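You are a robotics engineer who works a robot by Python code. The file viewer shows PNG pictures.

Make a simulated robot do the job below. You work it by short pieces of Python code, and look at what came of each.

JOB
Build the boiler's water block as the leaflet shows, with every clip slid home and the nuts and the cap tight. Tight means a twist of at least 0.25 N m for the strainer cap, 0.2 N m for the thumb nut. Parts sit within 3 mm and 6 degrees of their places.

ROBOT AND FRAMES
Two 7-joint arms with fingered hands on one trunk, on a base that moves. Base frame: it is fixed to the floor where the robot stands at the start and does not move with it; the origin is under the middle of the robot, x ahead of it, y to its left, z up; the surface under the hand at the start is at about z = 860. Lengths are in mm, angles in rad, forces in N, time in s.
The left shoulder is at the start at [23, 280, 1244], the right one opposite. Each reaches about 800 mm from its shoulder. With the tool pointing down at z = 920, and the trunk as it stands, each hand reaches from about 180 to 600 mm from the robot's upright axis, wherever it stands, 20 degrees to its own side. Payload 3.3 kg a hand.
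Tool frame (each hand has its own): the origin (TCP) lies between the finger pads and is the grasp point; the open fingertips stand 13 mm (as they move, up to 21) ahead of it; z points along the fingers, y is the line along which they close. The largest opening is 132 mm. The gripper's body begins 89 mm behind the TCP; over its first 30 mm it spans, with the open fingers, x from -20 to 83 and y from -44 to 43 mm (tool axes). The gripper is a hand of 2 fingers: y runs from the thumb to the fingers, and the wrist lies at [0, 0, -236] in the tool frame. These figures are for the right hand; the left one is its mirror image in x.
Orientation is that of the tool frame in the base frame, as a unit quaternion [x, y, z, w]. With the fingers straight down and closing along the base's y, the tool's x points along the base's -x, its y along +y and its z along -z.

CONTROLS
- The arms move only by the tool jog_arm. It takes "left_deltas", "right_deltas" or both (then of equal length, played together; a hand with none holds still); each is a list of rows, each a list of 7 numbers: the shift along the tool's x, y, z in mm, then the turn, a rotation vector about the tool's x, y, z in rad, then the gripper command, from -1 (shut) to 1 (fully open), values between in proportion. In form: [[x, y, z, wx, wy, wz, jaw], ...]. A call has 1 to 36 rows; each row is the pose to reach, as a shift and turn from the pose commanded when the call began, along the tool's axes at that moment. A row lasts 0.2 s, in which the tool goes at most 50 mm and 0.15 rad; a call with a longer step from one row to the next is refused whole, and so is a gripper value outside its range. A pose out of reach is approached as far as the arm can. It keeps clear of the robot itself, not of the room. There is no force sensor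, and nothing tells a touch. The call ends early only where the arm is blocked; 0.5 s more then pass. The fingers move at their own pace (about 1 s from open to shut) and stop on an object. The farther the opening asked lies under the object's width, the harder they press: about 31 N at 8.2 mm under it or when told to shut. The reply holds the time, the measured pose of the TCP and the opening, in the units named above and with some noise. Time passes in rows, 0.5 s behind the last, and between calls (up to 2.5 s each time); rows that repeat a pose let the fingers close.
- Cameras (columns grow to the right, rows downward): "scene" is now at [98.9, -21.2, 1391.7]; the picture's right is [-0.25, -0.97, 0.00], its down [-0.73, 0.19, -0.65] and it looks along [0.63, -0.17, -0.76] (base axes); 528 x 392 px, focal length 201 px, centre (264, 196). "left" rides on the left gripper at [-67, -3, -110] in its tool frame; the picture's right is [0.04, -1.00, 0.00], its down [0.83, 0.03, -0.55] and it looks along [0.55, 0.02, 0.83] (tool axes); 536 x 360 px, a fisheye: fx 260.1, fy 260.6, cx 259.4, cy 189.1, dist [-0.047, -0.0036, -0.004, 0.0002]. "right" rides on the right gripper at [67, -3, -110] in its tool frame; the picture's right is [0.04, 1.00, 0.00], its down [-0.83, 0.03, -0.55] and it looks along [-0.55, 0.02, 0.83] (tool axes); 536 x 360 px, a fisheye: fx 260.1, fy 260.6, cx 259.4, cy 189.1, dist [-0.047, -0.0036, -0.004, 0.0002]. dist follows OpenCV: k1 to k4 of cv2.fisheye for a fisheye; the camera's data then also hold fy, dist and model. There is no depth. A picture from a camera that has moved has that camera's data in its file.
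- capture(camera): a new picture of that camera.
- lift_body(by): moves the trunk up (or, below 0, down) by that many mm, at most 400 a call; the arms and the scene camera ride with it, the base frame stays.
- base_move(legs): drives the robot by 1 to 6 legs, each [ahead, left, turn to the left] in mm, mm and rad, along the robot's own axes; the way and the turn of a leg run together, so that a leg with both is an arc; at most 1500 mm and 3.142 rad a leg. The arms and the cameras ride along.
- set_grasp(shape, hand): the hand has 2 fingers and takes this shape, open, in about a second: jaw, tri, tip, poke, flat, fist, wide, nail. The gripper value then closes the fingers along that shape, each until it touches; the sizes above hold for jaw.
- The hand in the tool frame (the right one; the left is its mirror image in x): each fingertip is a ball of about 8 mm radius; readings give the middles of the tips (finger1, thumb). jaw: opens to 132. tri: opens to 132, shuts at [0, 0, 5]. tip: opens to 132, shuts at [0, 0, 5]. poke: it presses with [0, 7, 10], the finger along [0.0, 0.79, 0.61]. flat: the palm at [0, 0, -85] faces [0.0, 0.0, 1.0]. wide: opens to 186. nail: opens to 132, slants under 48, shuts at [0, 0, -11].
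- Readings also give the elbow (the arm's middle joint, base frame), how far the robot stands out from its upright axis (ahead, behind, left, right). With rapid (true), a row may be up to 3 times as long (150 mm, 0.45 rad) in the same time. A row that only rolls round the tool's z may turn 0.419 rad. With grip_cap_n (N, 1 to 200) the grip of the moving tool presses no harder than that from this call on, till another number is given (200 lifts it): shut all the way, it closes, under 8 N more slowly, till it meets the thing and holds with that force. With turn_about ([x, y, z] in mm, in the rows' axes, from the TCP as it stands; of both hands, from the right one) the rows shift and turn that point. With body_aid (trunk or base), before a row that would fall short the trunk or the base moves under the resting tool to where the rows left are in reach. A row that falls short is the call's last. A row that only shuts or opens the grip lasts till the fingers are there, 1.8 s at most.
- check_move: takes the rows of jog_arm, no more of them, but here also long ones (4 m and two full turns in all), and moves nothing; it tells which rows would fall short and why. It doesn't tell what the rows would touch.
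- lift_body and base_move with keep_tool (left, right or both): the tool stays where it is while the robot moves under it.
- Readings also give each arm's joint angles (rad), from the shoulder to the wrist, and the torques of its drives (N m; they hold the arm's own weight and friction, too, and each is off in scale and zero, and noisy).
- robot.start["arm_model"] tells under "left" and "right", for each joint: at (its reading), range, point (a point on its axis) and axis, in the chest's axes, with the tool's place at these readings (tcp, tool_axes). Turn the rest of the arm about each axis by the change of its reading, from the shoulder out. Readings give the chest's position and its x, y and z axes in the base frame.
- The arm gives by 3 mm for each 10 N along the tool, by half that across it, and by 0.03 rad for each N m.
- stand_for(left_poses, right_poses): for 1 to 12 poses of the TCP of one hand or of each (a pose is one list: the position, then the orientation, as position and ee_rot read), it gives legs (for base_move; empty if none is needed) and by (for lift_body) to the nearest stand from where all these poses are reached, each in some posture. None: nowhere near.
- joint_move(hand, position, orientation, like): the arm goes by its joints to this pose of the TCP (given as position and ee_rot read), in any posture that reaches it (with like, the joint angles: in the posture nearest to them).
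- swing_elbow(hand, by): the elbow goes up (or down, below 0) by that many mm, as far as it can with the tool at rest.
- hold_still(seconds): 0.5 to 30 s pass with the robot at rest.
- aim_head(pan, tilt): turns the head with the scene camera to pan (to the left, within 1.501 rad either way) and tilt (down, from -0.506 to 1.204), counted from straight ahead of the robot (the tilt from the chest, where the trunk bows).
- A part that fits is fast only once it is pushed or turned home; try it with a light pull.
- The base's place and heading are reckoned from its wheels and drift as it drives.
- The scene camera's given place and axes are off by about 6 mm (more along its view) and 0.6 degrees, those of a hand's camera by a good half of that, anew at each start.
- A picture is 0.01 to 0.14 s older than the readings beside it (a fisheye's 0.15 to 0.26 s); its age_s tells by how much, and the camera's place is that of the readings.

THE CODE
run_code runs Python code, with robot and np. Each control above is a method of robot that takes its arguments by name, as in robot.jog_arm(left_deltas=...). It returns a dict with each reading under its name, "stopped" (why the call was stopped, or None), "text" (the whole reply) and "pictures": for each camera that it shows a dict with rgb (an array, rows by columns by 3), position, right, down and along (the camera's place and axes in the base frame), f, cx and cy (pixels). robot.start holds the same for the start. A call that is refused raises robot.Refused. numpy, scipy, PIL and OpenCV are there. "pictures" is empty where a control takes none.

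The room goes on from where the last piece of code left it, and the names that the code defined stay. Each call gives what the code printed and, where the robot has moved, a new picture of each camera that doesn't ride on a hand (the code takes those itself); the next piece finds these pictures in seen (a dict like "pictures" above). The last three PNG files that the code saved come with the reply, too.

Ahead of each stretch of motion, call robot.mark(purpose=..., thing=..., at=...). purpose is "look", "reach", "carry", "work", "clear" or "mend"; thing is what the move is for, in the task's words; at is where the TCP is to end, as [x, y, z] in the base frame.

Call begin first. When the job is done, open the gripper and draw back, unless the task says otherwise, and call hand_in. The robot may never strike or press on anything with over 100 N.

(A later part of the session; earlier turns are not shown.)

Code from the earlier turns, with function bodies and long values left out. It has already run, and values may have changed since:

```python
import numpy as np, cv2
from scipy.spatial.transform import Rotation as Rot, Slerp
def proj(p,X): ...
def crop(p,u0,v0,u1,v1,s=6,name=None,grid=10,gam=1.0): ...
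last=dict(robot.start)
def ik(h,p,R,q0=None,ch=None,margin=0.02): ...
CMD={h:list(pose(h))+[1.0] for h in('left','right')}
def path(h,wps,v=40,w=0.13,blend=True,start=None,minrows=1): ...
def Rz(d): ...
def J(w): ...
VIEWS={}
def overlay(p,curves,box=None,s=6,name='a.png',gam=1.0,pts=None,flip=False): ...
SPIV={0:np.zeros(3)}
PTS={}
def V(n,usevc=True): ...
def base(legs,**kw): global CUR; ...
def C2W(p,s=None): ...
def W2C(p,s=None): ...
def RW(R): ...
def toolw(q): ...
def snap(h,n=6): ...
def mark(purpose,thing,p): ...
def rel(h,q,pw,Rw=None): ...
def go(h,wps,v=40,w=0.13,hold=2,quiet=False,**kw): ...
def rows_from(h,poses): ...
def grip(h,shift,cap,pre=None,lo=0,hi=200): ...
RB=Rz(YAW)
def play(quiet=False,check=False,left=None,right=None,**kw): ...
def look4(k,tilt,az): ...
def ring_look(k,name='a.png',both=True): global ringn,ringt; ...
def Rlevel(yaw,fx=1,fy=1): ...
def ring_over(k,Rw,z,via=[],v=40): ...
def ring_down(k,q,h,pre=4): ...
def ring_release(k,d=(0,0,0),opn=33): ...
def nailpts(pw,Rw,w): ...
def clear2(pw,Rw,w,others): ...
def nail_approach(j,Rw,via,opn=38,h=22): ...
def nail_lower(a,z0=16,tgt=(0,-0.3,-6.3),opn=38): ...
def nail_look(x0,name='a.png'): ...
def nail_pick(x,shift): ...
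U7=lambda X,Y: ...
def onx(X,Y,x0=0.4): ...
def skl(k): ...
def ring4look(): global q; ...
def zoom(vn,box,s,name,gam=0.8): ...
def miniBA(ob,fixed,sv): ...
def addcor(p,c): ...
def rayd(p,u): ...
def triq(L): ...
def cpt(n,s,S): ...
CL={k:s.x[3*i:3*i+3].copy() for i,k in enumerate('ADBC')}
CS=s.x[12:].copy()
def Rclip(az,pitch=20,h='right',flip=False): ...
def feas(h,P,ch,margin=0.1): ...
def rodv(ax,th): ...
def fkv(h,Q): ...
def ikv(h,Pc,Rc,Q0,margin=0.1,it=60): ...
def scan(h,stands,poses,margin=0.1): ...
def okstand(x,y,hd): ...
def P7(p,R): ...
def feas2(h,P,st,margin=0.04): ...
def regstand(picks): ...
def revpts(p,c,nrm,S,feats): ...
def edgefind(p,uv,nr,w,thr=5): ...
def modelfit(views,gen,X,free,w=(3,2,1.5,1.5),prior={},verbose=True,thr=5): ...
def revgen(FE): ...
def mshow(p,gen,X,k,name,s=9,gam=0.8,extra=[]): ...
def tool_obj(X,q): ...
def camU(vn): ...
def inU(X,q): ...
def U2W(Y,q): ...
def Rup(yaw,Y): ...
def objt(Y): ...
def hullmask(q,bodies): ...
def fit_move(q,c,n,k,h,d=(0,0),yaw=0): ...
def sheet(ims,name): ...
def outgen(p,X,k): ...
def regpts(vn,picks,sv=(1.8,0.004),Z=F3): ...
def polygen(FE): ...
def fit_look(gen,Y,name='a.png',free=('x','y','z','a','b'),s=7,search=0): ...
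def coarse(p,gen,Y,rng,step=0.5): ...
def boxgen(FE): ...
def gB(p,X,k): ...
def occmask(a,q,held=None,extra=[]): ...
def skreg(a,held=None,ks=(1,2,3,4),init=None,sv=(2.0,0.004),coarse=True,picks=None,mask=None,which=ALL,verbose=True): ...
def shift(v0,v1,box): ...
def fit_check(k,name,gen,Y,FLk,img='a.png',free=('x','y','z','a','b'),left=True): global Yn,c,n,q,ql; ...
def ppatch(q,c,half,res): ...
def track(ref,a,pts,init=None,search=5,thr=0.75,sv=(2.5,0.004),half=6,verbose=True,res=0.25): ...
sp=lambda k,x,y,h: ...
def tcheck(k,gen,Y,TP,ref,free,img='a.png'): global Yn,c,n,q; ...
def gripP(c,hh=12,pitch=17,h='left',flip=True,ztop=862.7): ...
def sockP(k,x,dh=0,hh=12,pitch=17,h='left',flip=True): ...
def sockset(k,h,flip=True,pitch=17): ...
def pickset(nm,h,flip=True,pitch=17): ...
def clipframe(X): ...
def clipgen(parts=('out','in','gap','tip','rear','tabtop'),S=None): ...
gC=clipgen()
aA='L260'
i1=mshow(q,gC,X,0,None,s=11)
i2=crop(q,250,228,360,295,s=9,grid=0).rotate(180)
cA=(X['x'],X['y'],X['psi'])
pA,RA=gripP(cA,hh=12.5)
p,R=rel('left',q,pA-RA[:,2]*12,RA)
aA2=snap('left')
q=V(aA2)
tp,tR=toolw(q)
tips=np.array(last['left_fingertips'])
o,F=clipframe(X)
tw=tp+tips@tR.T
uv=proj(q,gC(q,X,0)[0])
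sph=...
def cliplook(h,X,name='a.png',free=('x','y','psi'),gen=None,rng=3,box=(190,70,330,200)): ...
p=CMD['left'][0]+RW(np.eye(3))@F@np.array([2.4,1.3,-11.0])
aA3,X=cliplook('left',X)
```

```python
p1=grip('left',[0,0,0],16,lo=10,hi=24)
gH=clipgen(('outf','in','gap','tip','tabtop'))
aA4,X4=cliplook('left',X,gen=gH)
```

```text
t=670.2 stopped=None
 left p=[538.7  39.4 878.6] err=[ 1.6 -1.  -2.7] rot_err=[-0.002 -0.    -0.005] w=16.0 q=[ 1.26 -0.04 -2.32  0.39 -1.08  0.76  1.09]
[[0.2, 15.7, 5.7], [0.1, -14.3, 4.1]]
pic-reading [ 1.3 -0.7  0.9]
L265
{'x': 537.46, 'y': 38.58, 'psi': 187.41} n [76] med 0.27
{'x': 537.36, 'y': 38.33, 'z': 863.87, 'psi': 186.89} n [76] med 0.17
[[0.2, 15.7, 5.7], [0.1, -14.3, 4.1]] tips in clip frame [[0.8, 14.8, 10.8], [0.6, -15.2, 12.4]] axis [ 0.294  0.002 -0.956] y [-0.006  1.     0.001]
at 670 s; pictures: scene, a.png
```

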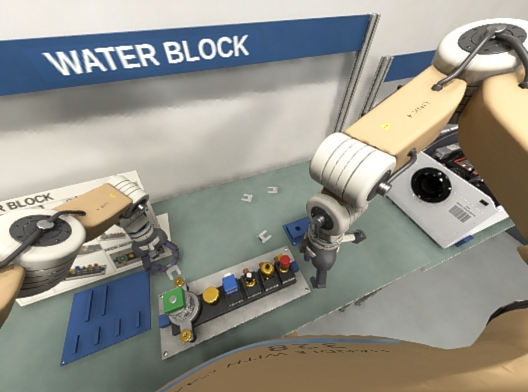

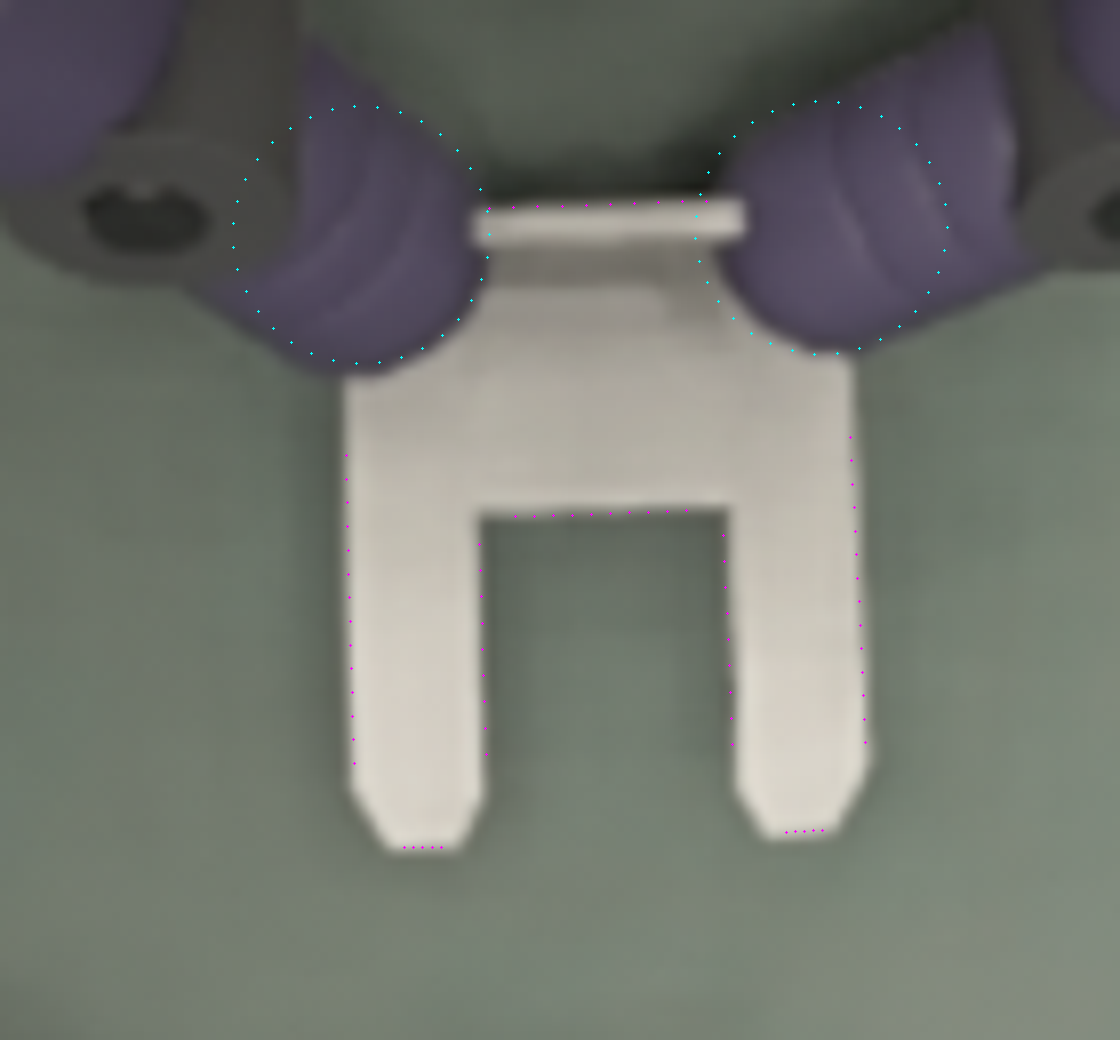

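```python
HC={}
def sethold(h,a,X):
    q0=V(a);tp,tR=toolw(q0);HC[h]=dict(q=q0,tp=tp,tR=tR,X=dict(X),X0=dict(X))
def holdfit(h,a,free=('x','y','z','psi','a','b'),gen=None,prior=None,keep=True):
    H=HC[h];q=dict(H['q']);q['rgb']=VIEWS[a]['rgb'];q.pop('_f',None);X0=H['X']
    X=modelfit([q],gen or gH,X0,list(free),w=(2,1.5,1.5),prior=prior or {k:(X0[k],s) for k,s in(('z',1.5),('a',0.05),('b',0.03)) if k in free})
    if keep: H['X']=X
    return q,X
def clipW(h,q,X=None):
    H=HC[h];o,F=clipframe(X or H['X']);tp,tR=toolw(q);M=tR@H['tR'].T;return tp+M@(o-H['tp']),M@F
def cliptool(h,X=None):
    H=HC[h];o,F=clipframe(X or H['X']);return H['tR'].T@(o-H['tp']),H['tR'].T@F
X4=modelfit([V(aA4)],gH,X4,['x','y','z','psi'],w=(1.5,1.5));sethold('left',aA4,X4);print(holdfit('left',aA4,keep=False)[1])
R1=CMD['left'][1];p1=CMD['left'][0].copy()
up=[[p1+[0,0,z],R1,-1] for z in (3,9,18,30)]
endL=np.array([480,10,1045.])
s=path('left',[(p1+[-8,0,75],None,-1),(p1+[-35,-10,140],RW(Rclip(140,17,'left',True)),-1),(endL,RW(Rclip(45,17,'left',True)),-1)],v=35,w=0.14,start=up[-1])
rows=up+s+[s[-1]]*2;print(len(rows))
play(left=rows,check=True)
mark('carry','clip',endL)
play(left=rows)
a=snap('left');qh,Xh=holdfit('left',a)
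overlay(qh,[proj(qh,gH(qh,Xh,0)[0])],box=(190,70,330,200),s=8,name='a.png',flip=True,gam=0.9)
```

```text
{'x': 537.36, 'y': 38.33, 'z': 863.87, 'psi': 186.89} n [76] med 0.17
{'x': 537.43, 'y': 38.46, 'z': 865.02, 'psi': 187.13, 'a': -0.03, 'b': 0.002} n [76] med 0.19
{'x': np.float64(537.4260456663498), 'y': np.float64(38.45546629411361), 'z': np.float64(865.0164883897409), 'psi': np.float64(187.1273690359257), 'a': np.float64(-0.02993919139788823), 'b': np.float64(0.0017910907614427215)}
28
every row is in reach
left fingertips at the last pose, as now bent (base frame): [[470.0, 23.0, 1040.0], [491.0, 2.0, 1041.0]]
t=676.6 stopped=None
 left p=[ 480.5   10.  1045.4] err=[0.5 0.  0.4] rot_err=[ 0.001 -0.001  0.004] w=16.0 q=[ 1.95 -0.07 -2.23  1.77 -1.13  0.17 -0.28]
pic-reading [ 0.3  0.1 -1.6]
L266
{'x': 538.24, 'y': 38.69, 'z': 866.47, 'psi': 187.34, 'a': -0.126, 'b': -0.004} n [71] med 0.22
at 677 s; pictures: scene, a.png
```

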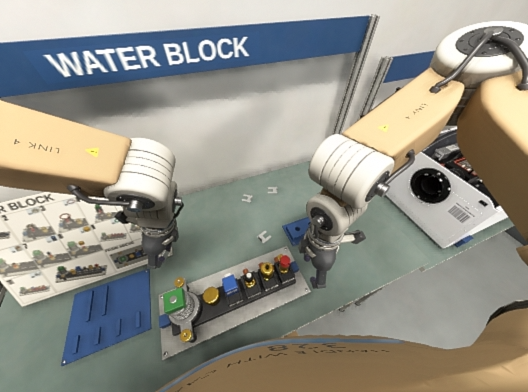

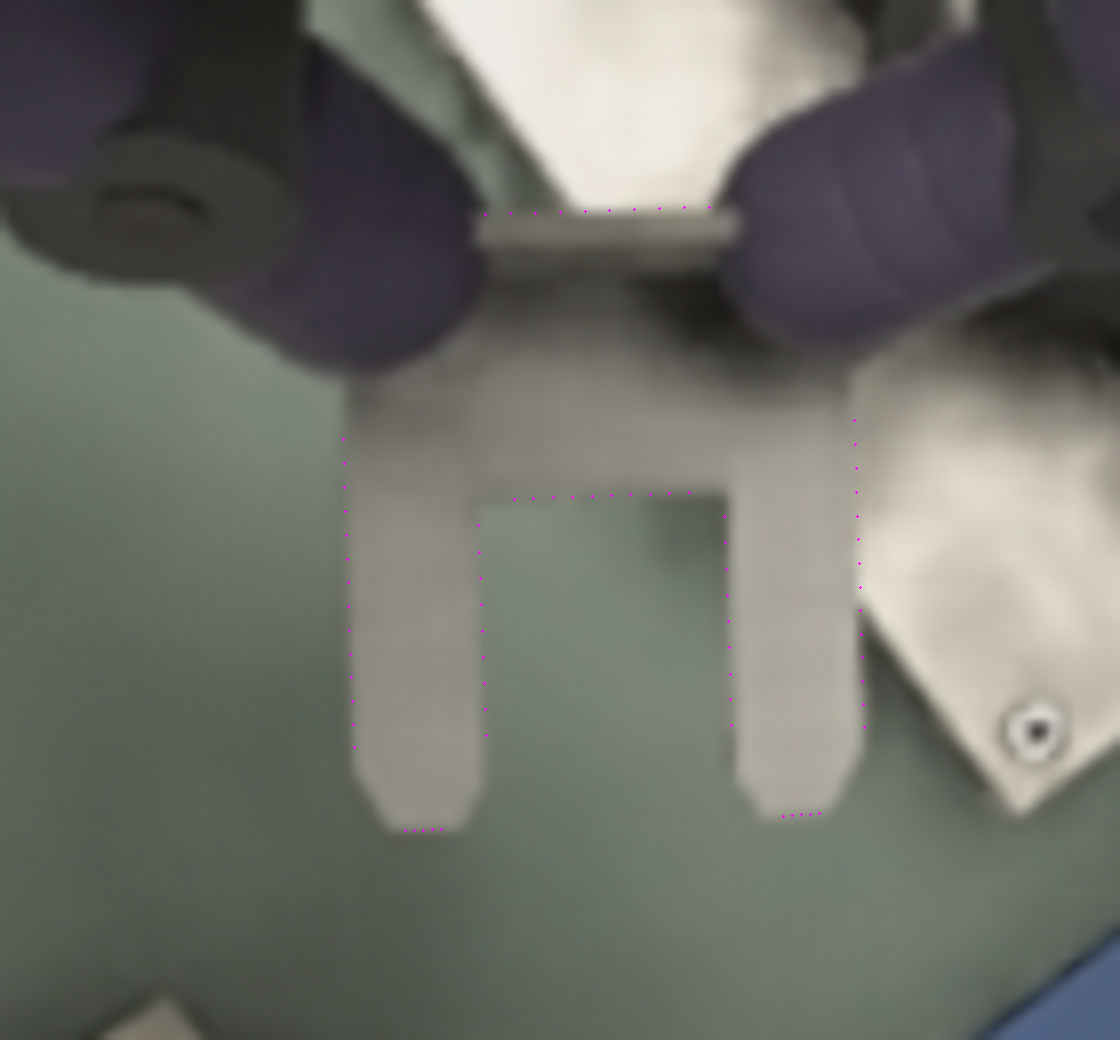

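```python
print(SPIV, last['stands out'])
b=snap('right')
sheet([crop(VIEWS[b],300,0,536,360,s=4,grid=0,gam=0.7).rotate(180)],'a.png')
# predicted hand places after the move
for h in('left','right'):
    p=CMD[h][0];print(h,(Rz(np.degrees(0.617))@(p-[73.1,-15.5,0])+[20,-120,0]).round(), last[h+'_elbow'],(Rz(np.degrees(0.617))@(np.array(last[h+'_elbow'])-[73.1,-15.5,0])+[20,-120,0]).round())
```

```text
{0: array([0., 0., 0.]), 1: array([93.3, 50.8,  0. ]), 2: array([ 50.5, -86.8,   0. ]), 3: array([ 73.1, -15.2,   0. ])} [427.0, 305.0, 340.0, 423.0]
pic-reading [ 0.  -1.8  0.4]
R267
left [ 337.  136. 1045.] [431.0, 112.3, 1457.6] [ 238.  191. 1458.]
right [ 305. -224. 1045.] [238.3, -446.3, 1429.6] [ 404. -376. 1430.]
at 677 s; pictures: a.png
```

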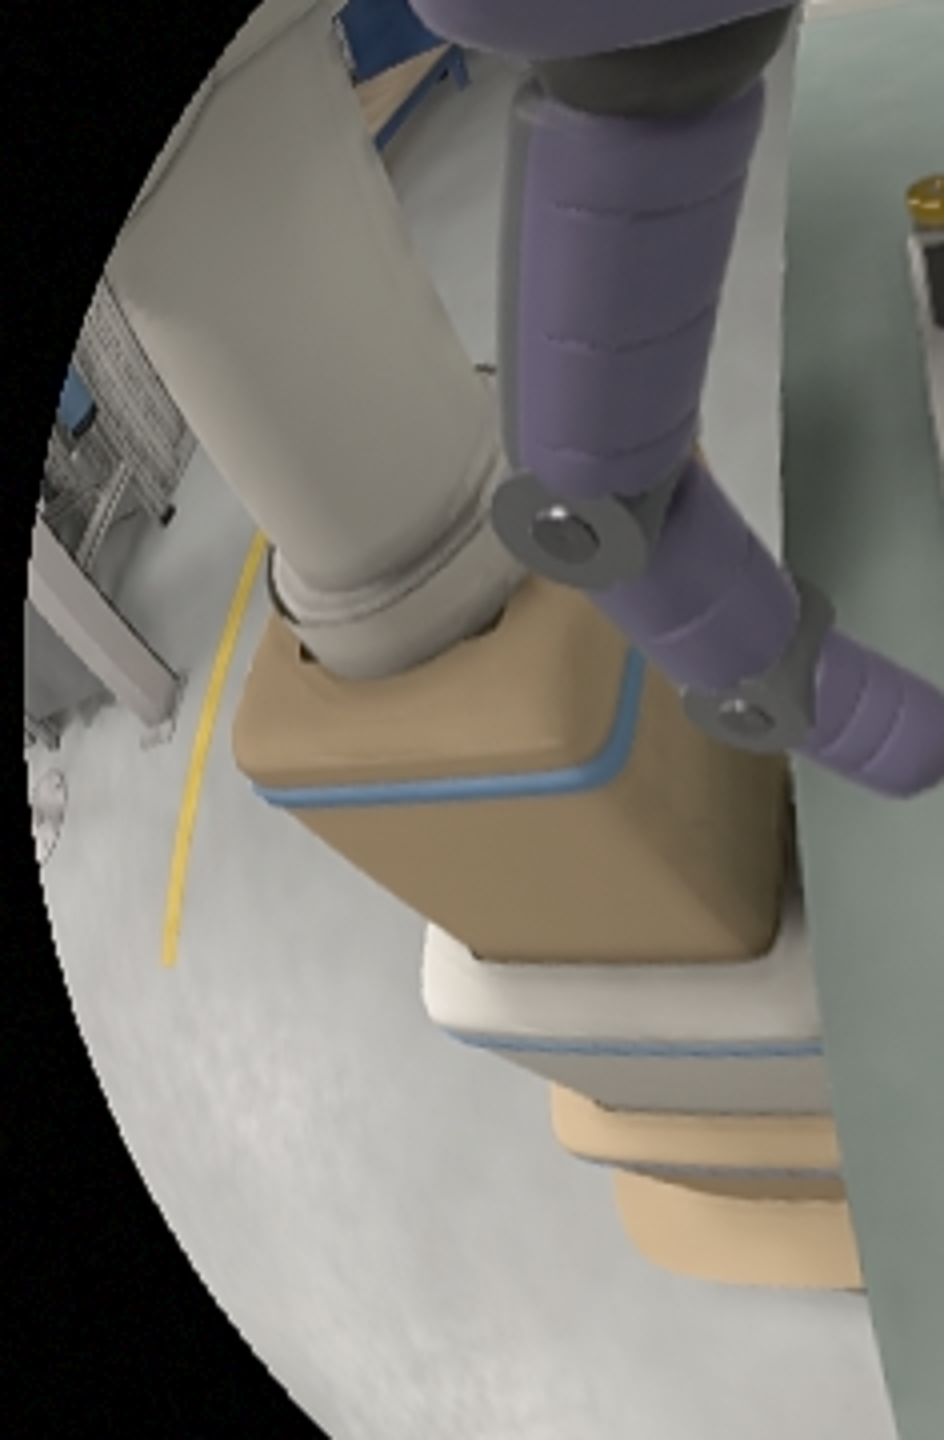

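```python
x0,y0,h0=last['robot x, y, heading'];th=0.28-h0;d=Rz(-np.degrees(h0+th/2))@np.array([20-x0,-120-y0,0])
mark('carry','clip',[337,136,1045])
base([[float(d[0]),float(d[1]),float(th)]])
aL=snap('left');aR=snap('right');aS=snap('scene')
qh,Xh=holdfit('left',aL)
def pv(vn,names,s=3):
    q=V(vn);uv=proj(q,np.array([PTS[n] for n in names]));print(vn,{n:((536-u[0]-.5)*3,(360-u[1]-.5)*3) for n,u in zip(names,uv.round(1))})
    return overlay(q,[uv,proj(q,np.vstack([skl(j) for j in(1,2,3,4)]))],box=(0,0,536,360),s=s,name=None,flip=True,gam=0.8)
print(list(PTS))
pv(aL,['scrFL','scrNL','scrFR','scrNR','studN','studF']).save('a.png');pv(aR,['scrFL','scrNL','scrFR','scrNR','studN','studF']).save('b.png')
```

```text
t 678.7 stopped None base [15.2, -124.2, 0.291] stand 4 L [335.1, 137.5, 1045.0] R [304.5, -224.8, 1044.8] chest [24.4, -120.9, 1369.5]
pic-reading [-2.3 -0.8 -0.9]
L268
pic-reading [-0.9  0.1  1.1]
R269
S270
{'x': 538.26, 'y': 38.63, 'z': 865.61, 'psi': 187.07, 'a': -0.12, 'b': -0.011} n [76] med 0.18
['brass', 'earL', 'earR', 'g1', 'g2', 'imp', 'mtop', 'nut1', 'scrFL', 'scrFR', 'scrNL', 'scrNR', 'shaft', 'studF', 'studN', 'trayFR', 'trayNL', 'eF', 'eN', 'cap', 'cv', 'nut2', 'rackFL', 'str', 'Stop', 'Rtop', 'Vtop', 'k_rackFL', 'k_rackFR', 'k_rtNL', 'k_rtFL', 'k_rtNR', 'k_rtFR', 'k_rbFL', 'k_rbNR', 'k_Stop', 'k_Rtop', 'hR', 'hV']
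L268 {'scrFL': (np.float64(501.59999999999997), np.float64(596.4000000000001)), 'scrNL': (np.float64(849.3000000000001), np.float64(607.2)), 'scrFR': (np.float64(635.4000000000001), np.float64(-15.599999999999966)), 'scrNR': (np.float64(848.0999999999999), np.float64(-23.400000000000034)), 'studN': (np.float64(839.0999999999999), np.float64(365.09999999999997)), 'studF': (np.float64(474.30000000000007), np.float64(371.40000000000003))}
R269 {'scrFL': (np.float64(1185.9), np.float64(284.69999999999993)), 'scrNL': (np.float64(965.0999999999999), np.float64(213.59999999999997)), 'scrFR': (np.float64(989.6999999999999), np.float64(1031.6999999999998)), 'scrNR': (np.float64(619.1999999999999), np.float64(882.0)), 'studN': (np.float64(952.8000000000001), np.float64(181.19999999999993)), 'studF': (np.float64(1204.5), np.float64(260.40000000000003))}
at 679 s; pictures: scene, a.png, b.png
```

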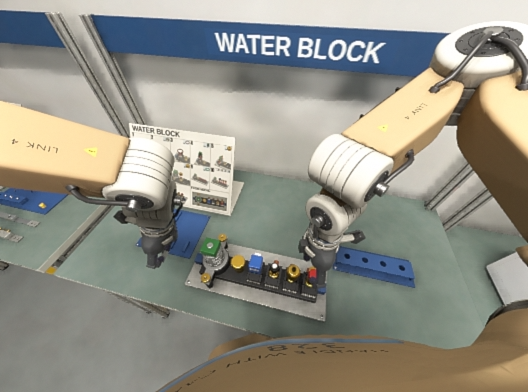

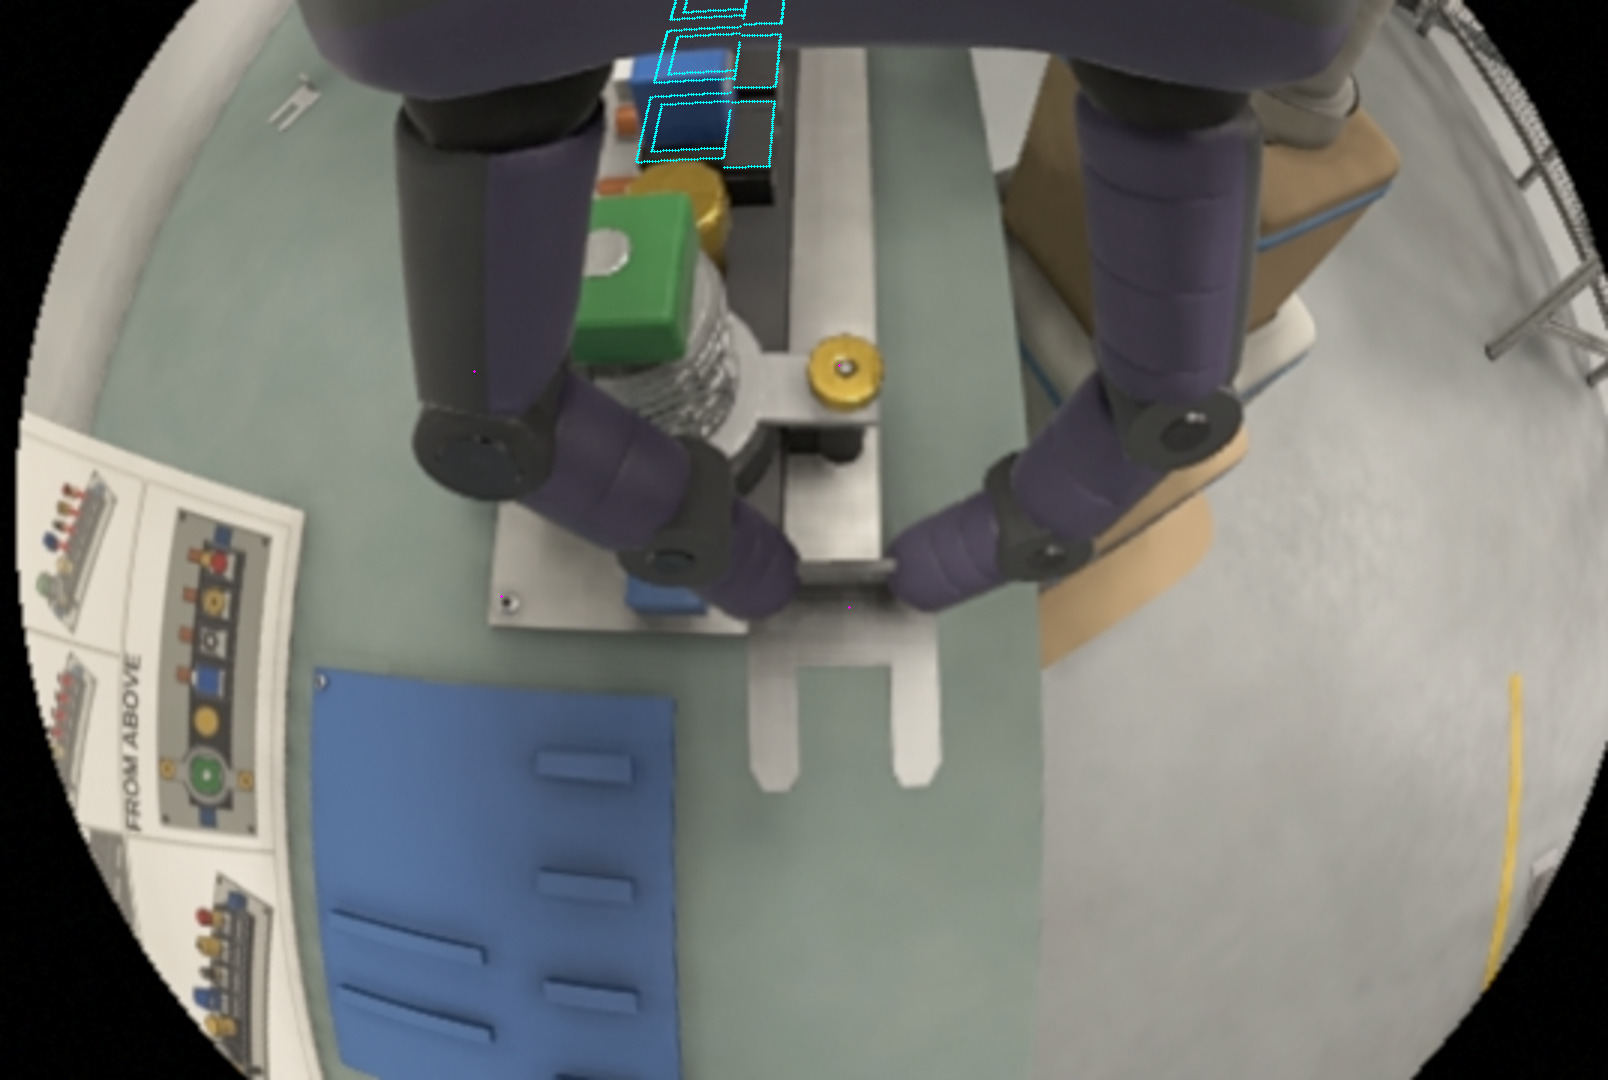

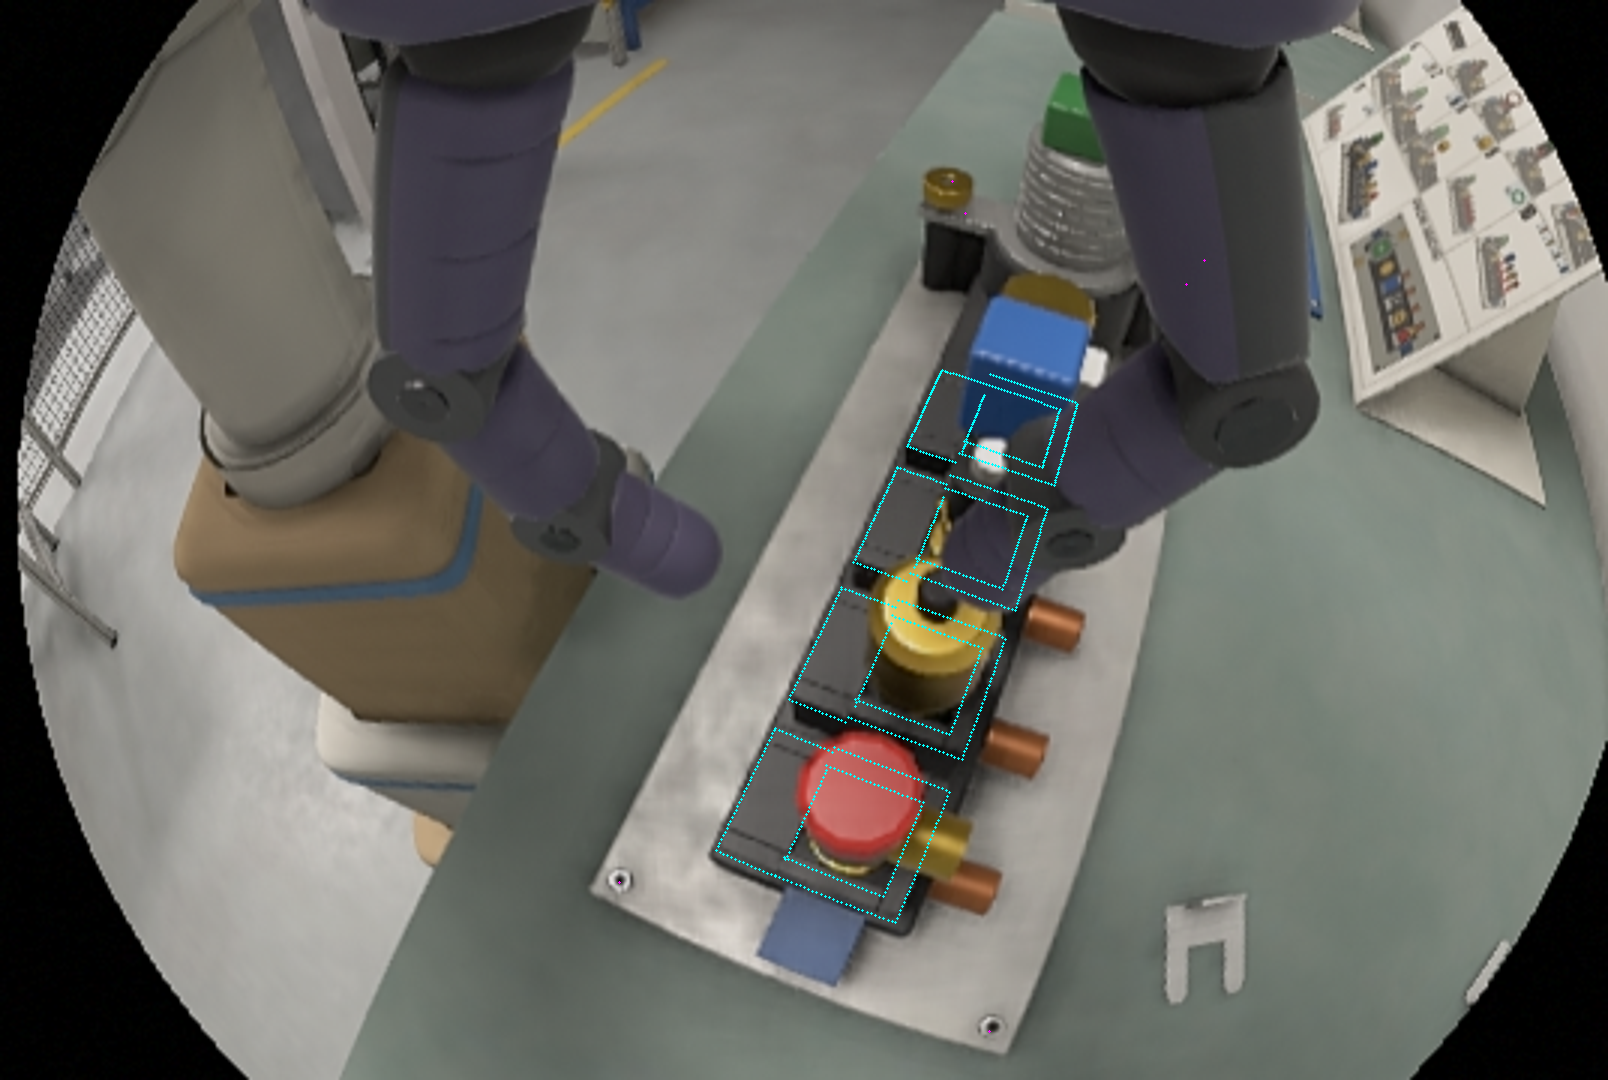

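```python
regstand({('L268','scrFL'):(507,602),('L268','studN'):(845,367),('R269','scrNR'):(620,879),('R269','scrFR'):(991,1026),('R269','studN'):(948,180)})
def Ry_(t): return Rot.from_rotvec([0,t,0]).as_matrix()
def debias(X,dz=-2.0,da=0.03):
    d=Rz(X['psi'])@[1,0,0];return dict(X,z=X['z']+dz,a=X['a']-da*d[0],b=X['b']-da*d[1])
def clip_pose(h,k,x,y,dh,nose=0,X=None,yaw=0):
    ot,Ft=cliptool(h,X or debias(HC[h]['X']));Rw=RB@Rz(yaw)@Ry_(nose)@Ft.T;return sp(k,x,y,-4.2+dh)-Rw@ot,Rw
pw,Rw=clip_pose('left',1,-67,0,14,0.04);print(pw,Rw[:,2]@RB, cliptool('left',debias(HC['left']['X'])))
pc,Rc=W2C(pw),RW(Rw)
s=path('left',[(np.array([285,70,1040.]),RW(Rclip(45,17,'left',True)),-1),(pc+[-8,35,62],RW(Rclip(5,19,'left',True)),-1),(pc+[-3,0,22],Rc,-1),(pc,Rc,-1)],v=32,w=0.14)
rows=s+[s[-1]]*3;print(len(rows));
q0=np.array(last['left_joint angles'])
for p,R,_ in rows[::3]+[[W2C(clip_pose('left',1,x,0,0)[0]),Rc,0] for x in(-67,-26)]:
    q0,e=ik('left',p,R,q0);print(p.round(),q0.round(2),round(e,1))
play(left=rows,check=True)
```

```text
stand [-1.04  -0.713  0.002] -> [-0.202  0.006 -0.006]
L268 [-0.3  0.3 -0.2] [ 0.1 -0.2 -1.3] {'scrFL': 0.2, 'studN': 0.2}
R269 [ 0.3 -0.3  0.4] [ 0.5 -0.6  0.5] {'scrNR': 0.1, 'scrFR': 0.0, 'studN': 0.1}
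[281.489 -78.279 948.868] [ 0.341  0.    -0.94 ] (array([ 4.72 ,  0.96 , 14.688]), array([[-0.926, -0.013, -0.378],
       [-0.012,  1.   , -0.005],
       [ 0.378,  0.   , -0.926]]))
18
[ 333.  134. 1045.] [ 1.95 -0.08 -2.24  1.76 -1.12  0.17 -0.3 ] 0.0
[ 304.   95. 1042.] [ 1.98 -0.14 -2.19  1.97 -1.09  0.02 -0.39] 0.0
[ 282.   43. 1033.] [ 1.97 -0.26 -2.15  2.08 -1.06 -0.12 -0.55] 0.0
[ 276.  -20. 1017.] [ 1.88 -0.38 -2.09  2.03 -1.09 -0.25 -0.84] 0.0
[278. -73. 975.] [ 1.62 -0.38 -2.08  1.87 -1.11 -0.45 -1.36] 0.0
[281. -77. 949.] [ 1.54 -0.38 -2.14  1.79 -1.06 -0.49 -1.47] 0.0
[281. -77. 935.] [ 1.49 -0.38 -2.17  1.75 -1.04 -0.52 -1.51] 0.0
[321. -85. 935.] [ 1.5  -0.38 -2.17  1.59 -0.97 -0.42 -1.66] 0.0
left hand would fall short: row 9, 11, 12, 13, 14 (row 9: the arm would meet the robot's body; short by 9.0 mm and 0.052 rad; another posture of the arm reaches the last pose; with body_aid the robot looks for a place from which the rows are in reach)
left fingertips at the last pose, as now bent (base frame): [[285.0, -62.0, 944.0], [278.0, -91.0, 945.0]]
Traceback (most recent call last):
  File "code298", line 14, in <module>
    play(left=rows,check=True)
    ~~~~^^^^^^^^^^^^^^^^^^^^^^
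  File "code137", line 5, in play
    if 'every row is in reach' not in r['text']: raise RuntimeError('not in reach')
                                                 ^^^^^^^^^^^^^^^^^^^^^^^^^^^^^^^^^^
RuntimeError: not in reach
at 679 s; pictures: scene
```

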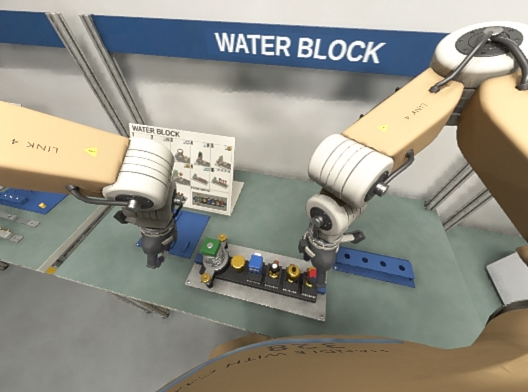

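```python
def chk(**kw):
    r=robot.check_move(**{h+'_deltas':rows_from(h,s) for h,s in kw.items()});print(r['text'].splitlines()[0][:330]);return r
Rr=CMD['right'][1]
for wps in ([(np.array([290,85,1015.]),RW(Rclip(45,17,'left',True)),-1),(pc+[-3,45,30],RW(Rclip(5,19,'left',True)),-1),(pc+[-2,5,10],Rc,-1),(pc,Rc,-1)],
            [(np.array([300,85,1015.]),RW(Rclip(35,10,'left',True)),-1),(pc+[10,45,40],RW(Rclip(0,12,'left',True)),-1),(pc+[0,5,10],Rc,-1),(pc,Rc,-1)]):
    s=path('left',wps,v=32,w=0.14);ins=[[W2C(clip_pose('left',1,x,0,0)[0]),Rc,-1] for x in(-67,-50,-26)]
    chk(left=s+ins)
    sr=path('right',[(CMD['right'][0]+[40,-80,0],Rr)],v=32);chk(left=s+ins,right=sr+[sr[-1]]*(len(s)+3-len(sr)))
```

```text
left hand would fall short: row 10 (row 10: the arm would meet the robot's body; short by 25.0 mm and 0.14 rad; the last pose is in reach with the trunk moved by 50.0 mm; with body_aid the robot looks for a place from which the rows are in reach)
left hand would fall short: row 10 (row 10: the arm would meet the robot's body; short by 25.0 mm and 0.14 rad; the last pose is in reach with the trunk moved by 50.0 mm; with body_aid the robot looks for a place from which the rows are in reach)
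left hand would fall short: row 14 (row 14: the arm would meet the robot's body; short by 19.0 mm and 0.07 rad; the last pose is in reach with the trunk moved by 50.0 mm; with body_aid the robot looks for a place from which the rows are in reach)
left hand would fall short: row 14 (row 14: the arm would meet the robot's body; short by 19.0 mm and 0.07 rad; the last pose is in reach with the trunk moved by 50.0 mm; with body_aid the robot looks for a place from which the rows are in reach)
at 679 s; pictures: scene
```

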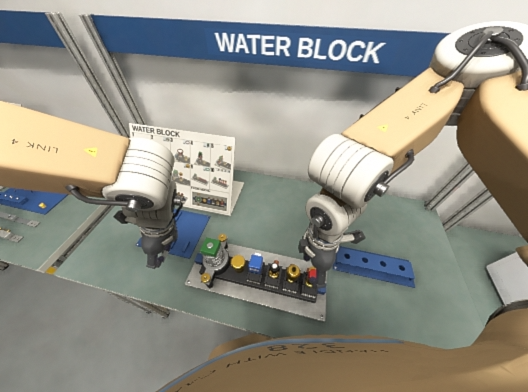

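```python
import re
def trial(h,poses,back=0,up=0,side=0):
    hd=last['robot x, y, heading'][2];sh=Rz(np.degrees(hd))@[back,-side,0]+[0,0,-up]
    wps=[(W2C(p)+sh,RW(R),CMD[h][2]) for p,R in poses]
    s=path(h,wps[:1],v=60,w=0.25)+[list(w) for w in wps[1:]]
    r=robot.check_move(**{h+'_deltas':rows_from(h,s)});t=r['text'].splitlines()[0]
    if 'every row' in t: return 'ok'
    return re.sub(r'.*short: row ([\d, ]+)\(row \d+: (.*?); short by ([\d.]+) mm.*',r'\1\2 \3',t)[:70]+' /%d'%len(s)
def sset(k,h,pitch): return [sockP(k,x,dh,pitch=pitch,h=h) for x,dh in((-68,40),(-68,15),(-68,0),(-55,0),(-40,0),(-26,0),(-45,10),(-60,50))]
for h,k in(('left',1),('right',2),('right',3),('right',4)):
    for pitch in(21,12):
        for back,up in((0,0),(0,50),(0,100),(50,0)):
            print(h,k,pitch,back,up,trial(h,sset(k,h,pitch),back,up))
```

```text
left 1 21 0 0 7 the arm would meet the robot's body 17.0 /16
left 1 21 0 50 ok
left 1 21 0 100 ok
left 1 21 50 0 ok
left 1 12 0 0 14 the arm would meet the robot's body 5.0 /16
left 1 12 0 50 13, 14 the arm would meet the robot's body 15.0 /16
left 1 12 0 100 12, 13, 14 the arm would meet the robot's body 13.0 /16
left 1 12 50 0 14 the arm would meet the robot's body 14.0 /16
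right 2 21 0 0 6, 7, 8, 9, 10, 11, 12, 13, 14, 15 the arm would meet the robot's body /15
right 2 21 0 50 6, 7, 8, 9, 10, 11, 12, 14, 15 the arm would meet the robot's body 7.0 /15
right 2 21 0 100 6, 7, 8, 9, 10, 11, 15 the arm would meet the robot's body 6.0 /15
right 2 21 50 0 8 the arm would meet the robot's body 5.0 /15
right 2 12 0 0 ok
right 2 12 0 50 ok
right 2 12 0 100 ok
right 2 12 50 0 ok
right 3 21 0 0 6, 7, 8, 9, 10, 11, 12, 14, 15 the arm would meet the robot's body 13. /15
right 3 21 0 50 6, 7, 8, 9, 10, 11, 12, 14, 15 the arm would meet the robot's body 13. /15
right 3 21 0 100 6, 7, 8, 9, 10, 15 the arm would meet the robot's body 12.0 /15
right 3 21 50 0 ok
right 3 12 0 0 ok
right 3 12 0 50 ok
right 3 12 0 100 ok
right 3 12 50 0 ok
right 4 21 0 0 5, 6, 7, 8, 9, 10, 11, 12, 13, 14, 15 the arm would meet the robot's b /15
right 4 21 0 50 5, 6, 7, 8, 9, 10, 11, 12, 13, 14, 15 the arm would meet the robot's b /15
right 4 21 0 100 6, 7, 8, 9, 10, 11, 12, 13, 14, 15 the arm would meet the robot's body /15
right 4 21 50 0 7, 8, 9, 10, 15 the arm would meet the robot's body 4.0 /15
right 4 12 0 0 6, 7, 8, 9, 10, 14 the arm would meet the robot's body 10.0 /14
right 4 12 0 50 6, 7, 8, 9, 14 the arm would meet the robot's body 7.0 /14
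right 4 12 0 100 ok
right 4 12 50 0 ok
at 679 s; pictures: scene
```

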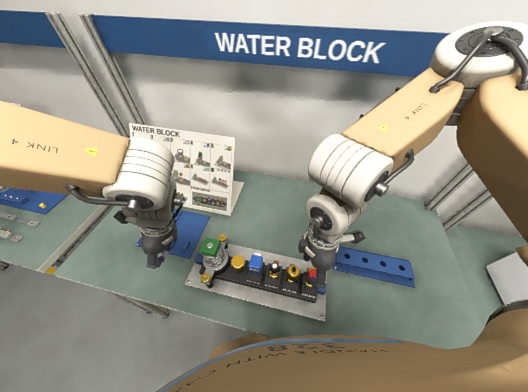

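```python
def trial2(poses,dR):
    wps=[(W2C(p),RW(R),-1) for p,R in poses]
    s=path('left',wps[:1],v=60,w=0.25)+[list(w) for w in wps[1:]]
    kw=dict(left_deltas=rows_from('left',s))
    if dR is not None: kw['right_deltas']=rows_from('right',[[CMD['right'][0]+dR,CMD['right'][1],CMD['right'][2]]]*len(s))
    t=robot.check_move(**kw)['text'].splitlines()[0]
    return 'ok' if 'every row' in t else re.sub(r'.*short: row ([\d, ]+)\(row \d+: (.*?); short by ([\d.]+) mm.*',r'\1\2 \3',t)[:70]+' /%d'%len(s)
for pitch in(19,16,12,8):
    for dR in(None,np.array([0,-60,0]),np.array([60,-120,0])): print(pitch,dR,trial2(sset(1,'left',pitch),dR))
for k in(2,3,4):
    for pitch in(14,10,6,2): print(k,pitch,trial('right',sset(k,'right',pitch)))
for nm in'BCD':
    for pitch in(17,10,4):
        p,R=gripP(CL[nm],pitch=pitch,h='right');print(nm,pitch,[trial('right',[(p+[0,0,60],R),(p,R)],0,up) for up in(0,-40)])
```

```text
19 None ok
19 [  0 -60   0] ok
19 [  60 -120    0] ok
16 None ok
16 [  0 -60   0] ok
16 [  60 -120    0] ok
12 None 14 the arm would meet the robot's body 5.0 /16
12 [  0 -60   0] 14 the arm would meet the robot's body 7.0 /16
12 [  60 -120    0] ok
8 None 9, 13, 14 the arm would meet the robot's body 8.0 /16
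8 [  0 -60   0] 9, 13, 14 the arm would meet the robot's body 8.0 /16
8 [  60 -120    0] 9, 13, 14 the arm would meet the robot's body 7.0 /16
2 14 ok
2 10 ok
2 6 ok
2 2 ok
3 14 7, 8, 14 the arm would meet the robot's body 6.0 /14
3 10 ok
3 6 ok
3 2 ok
4 14 6, 7, 8, 9, 10, 13, 14 the arm would meet the robot's body 16.0 /14
4 10 7, 8, 9, 14 the arm would meet the robot's body 7.0 /14
4 6 ok
4 2 ok
B 17 ['ok', 'ok']
B 10 ['ok', 'ok']
B 4 ['ok', 'ok']
C 17 ['ok', 'ok']
C 10 ['ok', 'ok']
C 4 ['12 joint 3 at its end (1 is at the shoulder) 50.0 /12', '12 joint 3 at its end (1 is at the shoulder) 9.0 /12']
D 17 ['11, 12, 13 joint 3, 7 at its end (1 is at the shoulder) 26.0 /13', '11, 12, 13 joint 3, 7 at its end (1 is at the shoulder) 27.0 /13']
D 10 ['11, 12, 13 joint 3, 7 at its end (1 is at the shoulder) 23.0 /13', '11, 12, 13 joint 3, 7 at its end (1 is at the shoulder) 25.0 /13']
D 4 ['11, 12, 13 joint 3, 7 at its end (1 is at the shoulder) 24.0 /13', '11, 12, 13 joint 3, 7 at its end (1 is at the shoulder) 25.0 /13']
at 679 s; pictures: scene
```

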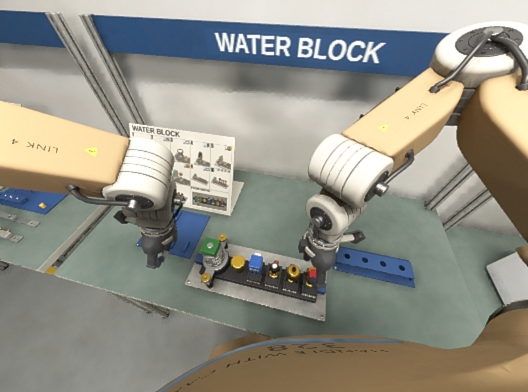

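```python
pw,Rw=clip_pose('left',1,-66,0,14,0.085);print(np.degrees(np.arcsin((Rw[:,2]@RB)[0])));pc,Rc=W2C(pw),RW(Rw)
ins=[[W2C(clip_pose('left',1,x,0,dh,0.085)[0]),Rc,-1] for x,dh in((-66,7),(-66,0),(-55,0),(-45,0),(-35,0),(-26,0),(-40,8),(-55,40))]
OBST=[((375,36),42,1003),((311,50),16,940),((359.5,-37.2),23,941),((347.7,-91.6),25,971),((336.3,-144.6),15,969),((324.9,-197.6),19,980),((313.5,-250.6),19,975)]
def clearance(h,rows):
    ot,Ft=cliptool(h);pts=np.array([[0,0,0],[41,15,-2],[41,-15,-2],[0,25,3],[0,-25,3],[0,40,15],[0,-40,15],[0,65,38],[0,-65,38]]);best=1e9
    for p,R,_ in rows:
        P=np.array([C2W(p+R@(ot+Ft@v)) for v in pts])
        for c,r,z in OBST:
            d=np.maximum(np.linalg.norm(P[:,:2]-c,axis=1)-r,0);dz=np.maximum(P[:,2]-z,0);best=min(best,np.hypot(d,dz).min())
    return best
for w1,w2 in(((312,35,1048),(290,-45,1020)),((305,35,1045),(288,-50,1005)),((300,40,1040),(286,-45,1000)),((315,30,1050),(292,-60,1015))):
  for y1,y2 in((35,0),(45,15)):
    s=path('left',[(np.array(w1,float),RW(Rclip(y1,15,'left',True)),-1),(np.array(w2,float),RW(Rclip(y2,16,'left',True)),-1),(pc+[0,2,18],Rc,-1),(pc,Rc,-1)],v=32,w=0.14)
    print(w1,w2,y1,len(s),round(clearance('left',s[:-4]),1),end=' ');chk(left=s+ins)
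```

```text
17.361669461881327
(312, 35, 1048) (290, -45, 1020) 35 15 10.5 left hand would fall short: row 11 (row 11: the arm would meet the robot's body; short by 9.0 mm and 0.052 rad; another posture of the arm reaches the last pose; with body_aid the robot looks for a place from which the rows are in reach)
(312, 35, 1048) (290, -45, 1020) 45 15 10.8 left hand would fall short: row 8, 10, 11 (row 8: the arm would meet the robot's body; short by 7.0 mm and 0.035 rad; another posture of the arm reaches the last pose; with body_aid the robot looks for a place from which the rows are in reach)
(305, 35, 1045) (288, -50, 1005) 35 15 5.6 left hand would fall short: row 11 (row 11: the arm would meet the robot's body; short by 20.0 mm and 0.122 rad; another posture of the arm reaches the last pose; with body_aid the robot looks for a place from which the rows are in reach)
(305, 35, 1045) (288, -50, 1005) 45 15 4.2 left hand would fall short: row 8, 9, 10, 11, 12, 13 (row 8: the arm would meet the robot's body; short by 23.0 mm and 0.14 rad; another posture of the arm reaches the last pose; with body_aid the robot looks for a place from which the rows are in reach)
(300, 40, 1040) (286, -45, 1000) 35 15 6.5 left hand would fall short: row 12 (row 12: the arm would meet the robot's body; short by 20.0 mm and 0.122 rad; another posture of the arm reaches the last pose; with body_aid the robot looks for a place from which the rows are in reach)
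(300, 40, 1040) (286, -45, 1000) 45 15 3.4 left hand would fall short: row 8, 9, 10, 11, 12 (row 8: the arm would meet the robot's body; short by 18.0 mm and 0.105 rad; another posture of the arm reaches the last pose; with body_aid the robot looks for a place from which the rows are in reach)
(315, 30, 1050) (292, -60, 1015) 35 15 10.8 left hand would fall short: row 10 (row 10: the arm would meet the robot's body; short by 11.0 mm and 0.07 rad; another posture of the arm reaches the last pose; with body_aid the robot looks for a place from which the rows are in reach)
(315, 30, 1050) (292, -60, 1015) 45 15 6.9 left hand would fall short: row 7, 9, 10, 11, 12, 13, 14, 15, 16, 17, 18, 19, 20, 21, 22 (row 7: the arm would meet the robot's body; short by 12.0 mm and 0.07 rad; another posture of the arm reaches the last pose; with body_aid the robot looks for a place from which the rows are in reach)
at 679 s; pictures: scene
```

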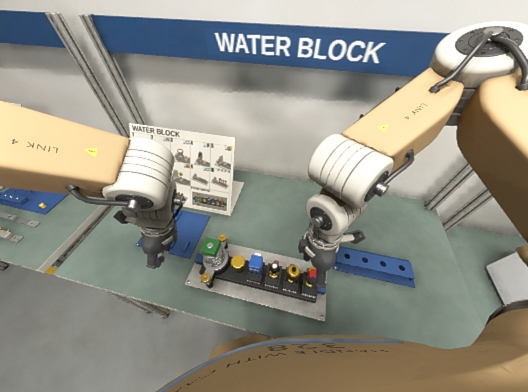

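```python
def tryL(up,nose,w1,w2,y1,y2,back=0,dh=0):
    pw,Rw=clip_pose('left',1,-66,0,14,nose);pc,Rc=W2C(pw),RW(Rw);z=np.array([0,0,-up])
    ins=[[W2C(clip_pose('left',1,x,y,d_,nose)[0])+z,Rc,-1] for x,y,d_ in((-66,0,7),(-70,-3,0),(-66,0,0),(-55,-3,0),(-45,-3,0),(-35,-3,0),(-24,-3,0),(-40,0,8),(-55,0,40))]
    s=path('left',[(np.array(w1,float)+z,RW(Rclip(y1,15,'left',True)),-1),(np.array(w2,float)+z,RW(Rclip(y2,16,'left',True)),-1),(pc+[0,2,18]+z,Rc,-1),(pc+z,Rc,-1)],v=32,w=0.14)
    print(up,nose,w1,w2,y1,len(s),round(clearance('left',[[p-z,R,j] for p,R,j in s[:-4]]),1),end=' ');chk(left=s+ins)
for up in(40,70,100):
    for nose in(0.085,0.03):
        tryL(up,nose,(312,35,1055),(290,-50,1015),30,0)
```

```text
40 0.085 (312, 35, 1055) (290, -50, 1015) 30 15 10.5 left hand would fall short: row 12 (row 12: the arm would meet the robot's body; short by 8.0 mm and 0.035 rad; another posture of the arm reaches the last pose; with body_aid the robot looks for a place from which the rows are in reach)
40 0.03 (312, 35, 1055) (290, -50, 1015) 30 15 10.5 left hand would fall short: row 12 (row 12: the arm would meet the robot's body; short by 16.0 mm and 0.087 rad; another posture of the arm reaches the last pose; with body_aid the robot looks for a place from which the rows are in reach)
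70 0.085 (312, 35, 1055) (290, -50, 1015) 30 15 10.5 left hand would fall short: row 20 (row 20: the arm would meet the robot's body; short by 10.0 mm and 0.0 rad; another posture of the arm reaches the last pose; with body_aid the robot looks for a place from which the rows are in reach)
70 0.03 (312, 35, 1055) (290, -50, 1015) 30 15 10.5 every row is in reach
100 0.085 (312, 35, 1055) (290, -50, 1015) 30 15 10.5 left hand would fall short: row 21 (row 21: the arm would meet the robot's body; short by 10.0 mm and 0.0 rad; another posture of the arm reaches the last pose; with body_aid the robot looks for a place from which the rows are in reach)
100 0.03 (312, 35, 1055) (290, -50, 1015) 30 15 10.5 left hand would fall short: row 22 (row 22: the arm would meet the robot's body; short by 9.0 mm and 0.0 rad; another posture of the arm reaches the last pose; with body_aid the robot looks for a place from which the rows are in reach)
at 679 s; pictures: scene
```

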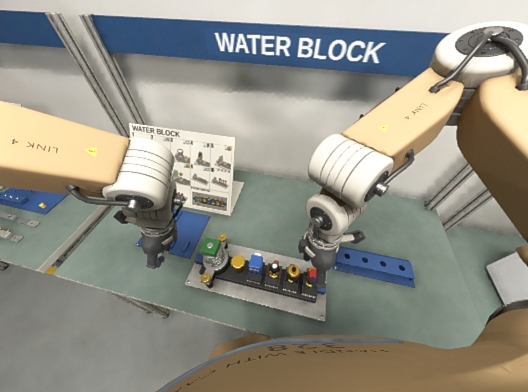

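```python
def toemul(st):
    """map world poses to the command poses that have the same place relative to the robot as from stand st"""
    x0,y0,h0=last['robot x, y, heading'];M=Rz(np.degrees(h0-st[2]))
    return lambda p,R:(M@(W2C(p)-[st[0],st[1],0])+[x0,y0,-st[3]],M@RW(R))
def trialS(h,poses,st,lead=[]):
    f=toemul(st);wps=[f(p,R)+(CMD[h][2],) for p,R in poses]
    s=path(h,lead+wps[:1],v=60,w=0.25)+[list(w) for w in wps[1:]]
    t=robot.check_move(**{h+'_deltas':rows_from(h,s)})['text'].splitlines()[0]
    if 'every row' in t: return 'ok'
    m=re.match(r'.*short: rows? ([\d, ]+)\(row \d+: (.*?); short by ([\d.]+) mm',t)
    return (m.group(1).replace(' ','')+'/%d:'%len(s)+m.group(2)[-12:]+':'+m.group(3)) if m else t[:80]
def sset(k,h,pitch): return [sockP(k,x,dh,pitch=pitch,h=h) for x,dh in((-68,70),(-68,40),(-68,15),(-70,0),(-55,0),(-40,0),(-24,0),(-45,10),(-60,50))]
def pk(nm,pitch,flip=True):
    p,R=gripP(CL[nm],pitch=pitch,h='right',flip=flip);return [(p+[0,0,60],R),(p,R)]
for st in[(15,-124,0.29,0),(15,-124,0.15,0),(15,-124,0.0,0),(0,-160,0.29,0),(-10,-180,0.29,0),(0,-160,0.2,0),(-10,-200,0.35,0),(-15,-170,0.4,0),(0,-160,0.1,0)]:
    print(st,okstand(*st[:3]),'L',trialS('left',sset(1,'left',17),st),'R',[trialS('right',sset(k,'right',8),st) for k in(2,3,4)],'P',[trialS('right',pk(n,10),st) for n in'CD'])
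```

```text
(15, -124, 0.29, 0) True L ok R ['ok', 'ok', "6,7,8/15:robot's body:6.0"] P ['ok', '11,12,13/13:he shoulder):23.0']
(15, -124, 0.15, 0) True L ok R ['ok', 'ok', 'ok'] P ['11,12,13/13:he shoulder):4.0', '12,13,14/14:he shoulder):22.0']
(15, -124, 0.0, 0) True L ok R ["9,10,11,12/17:robot's body:5.0", 'ok', 'ok'] P ['10,11,12,13/13:he shoulder):15.0', '11,12,13,14/14:he shoulder):8.0']
(0, -160, 0.29, 0) True L ok R ['ok', 'ok', 'ok'] P ['12/12:he shoulder):31.0', '11,12,13/13:he shoulder):14.0']
(-10, -180, 0.29, 0) True L ok R ['ok', 'ok', 'ok'] P ['11,12/12:he shoulder):5.0', '11,12,13/13:he shoulder):9.0']
(0, -160, 0.2, 0) True L ok R ['ok', 'ok', 'ok'] P ['11,12,13/13:he shoulder):9.0', '12,13,14/14:he shoulder):14.0']
(-10, -200, 0.35, 0) True L ok R ['ok', 'ok', 'ok'] P ['12/12:he shoulder):31.0', '11,12,13/13:he shoulder):4.0']
(-15, -170, 0.4, 0) True L ok R ['ok', 'ok', 'ok'] P ['ok', '11,12,13/13:he shoulder):16.0']
(0, -160, 0.1, 0) True L ok R ["8,9,10,11/16:robot's body:7.0", 'ok', 'ok'] P ['10,11,12,13/13:he shoulder):8.0', '12,13,14/14:he shoulder):23.0']
at 679 s; pictures: scene
```

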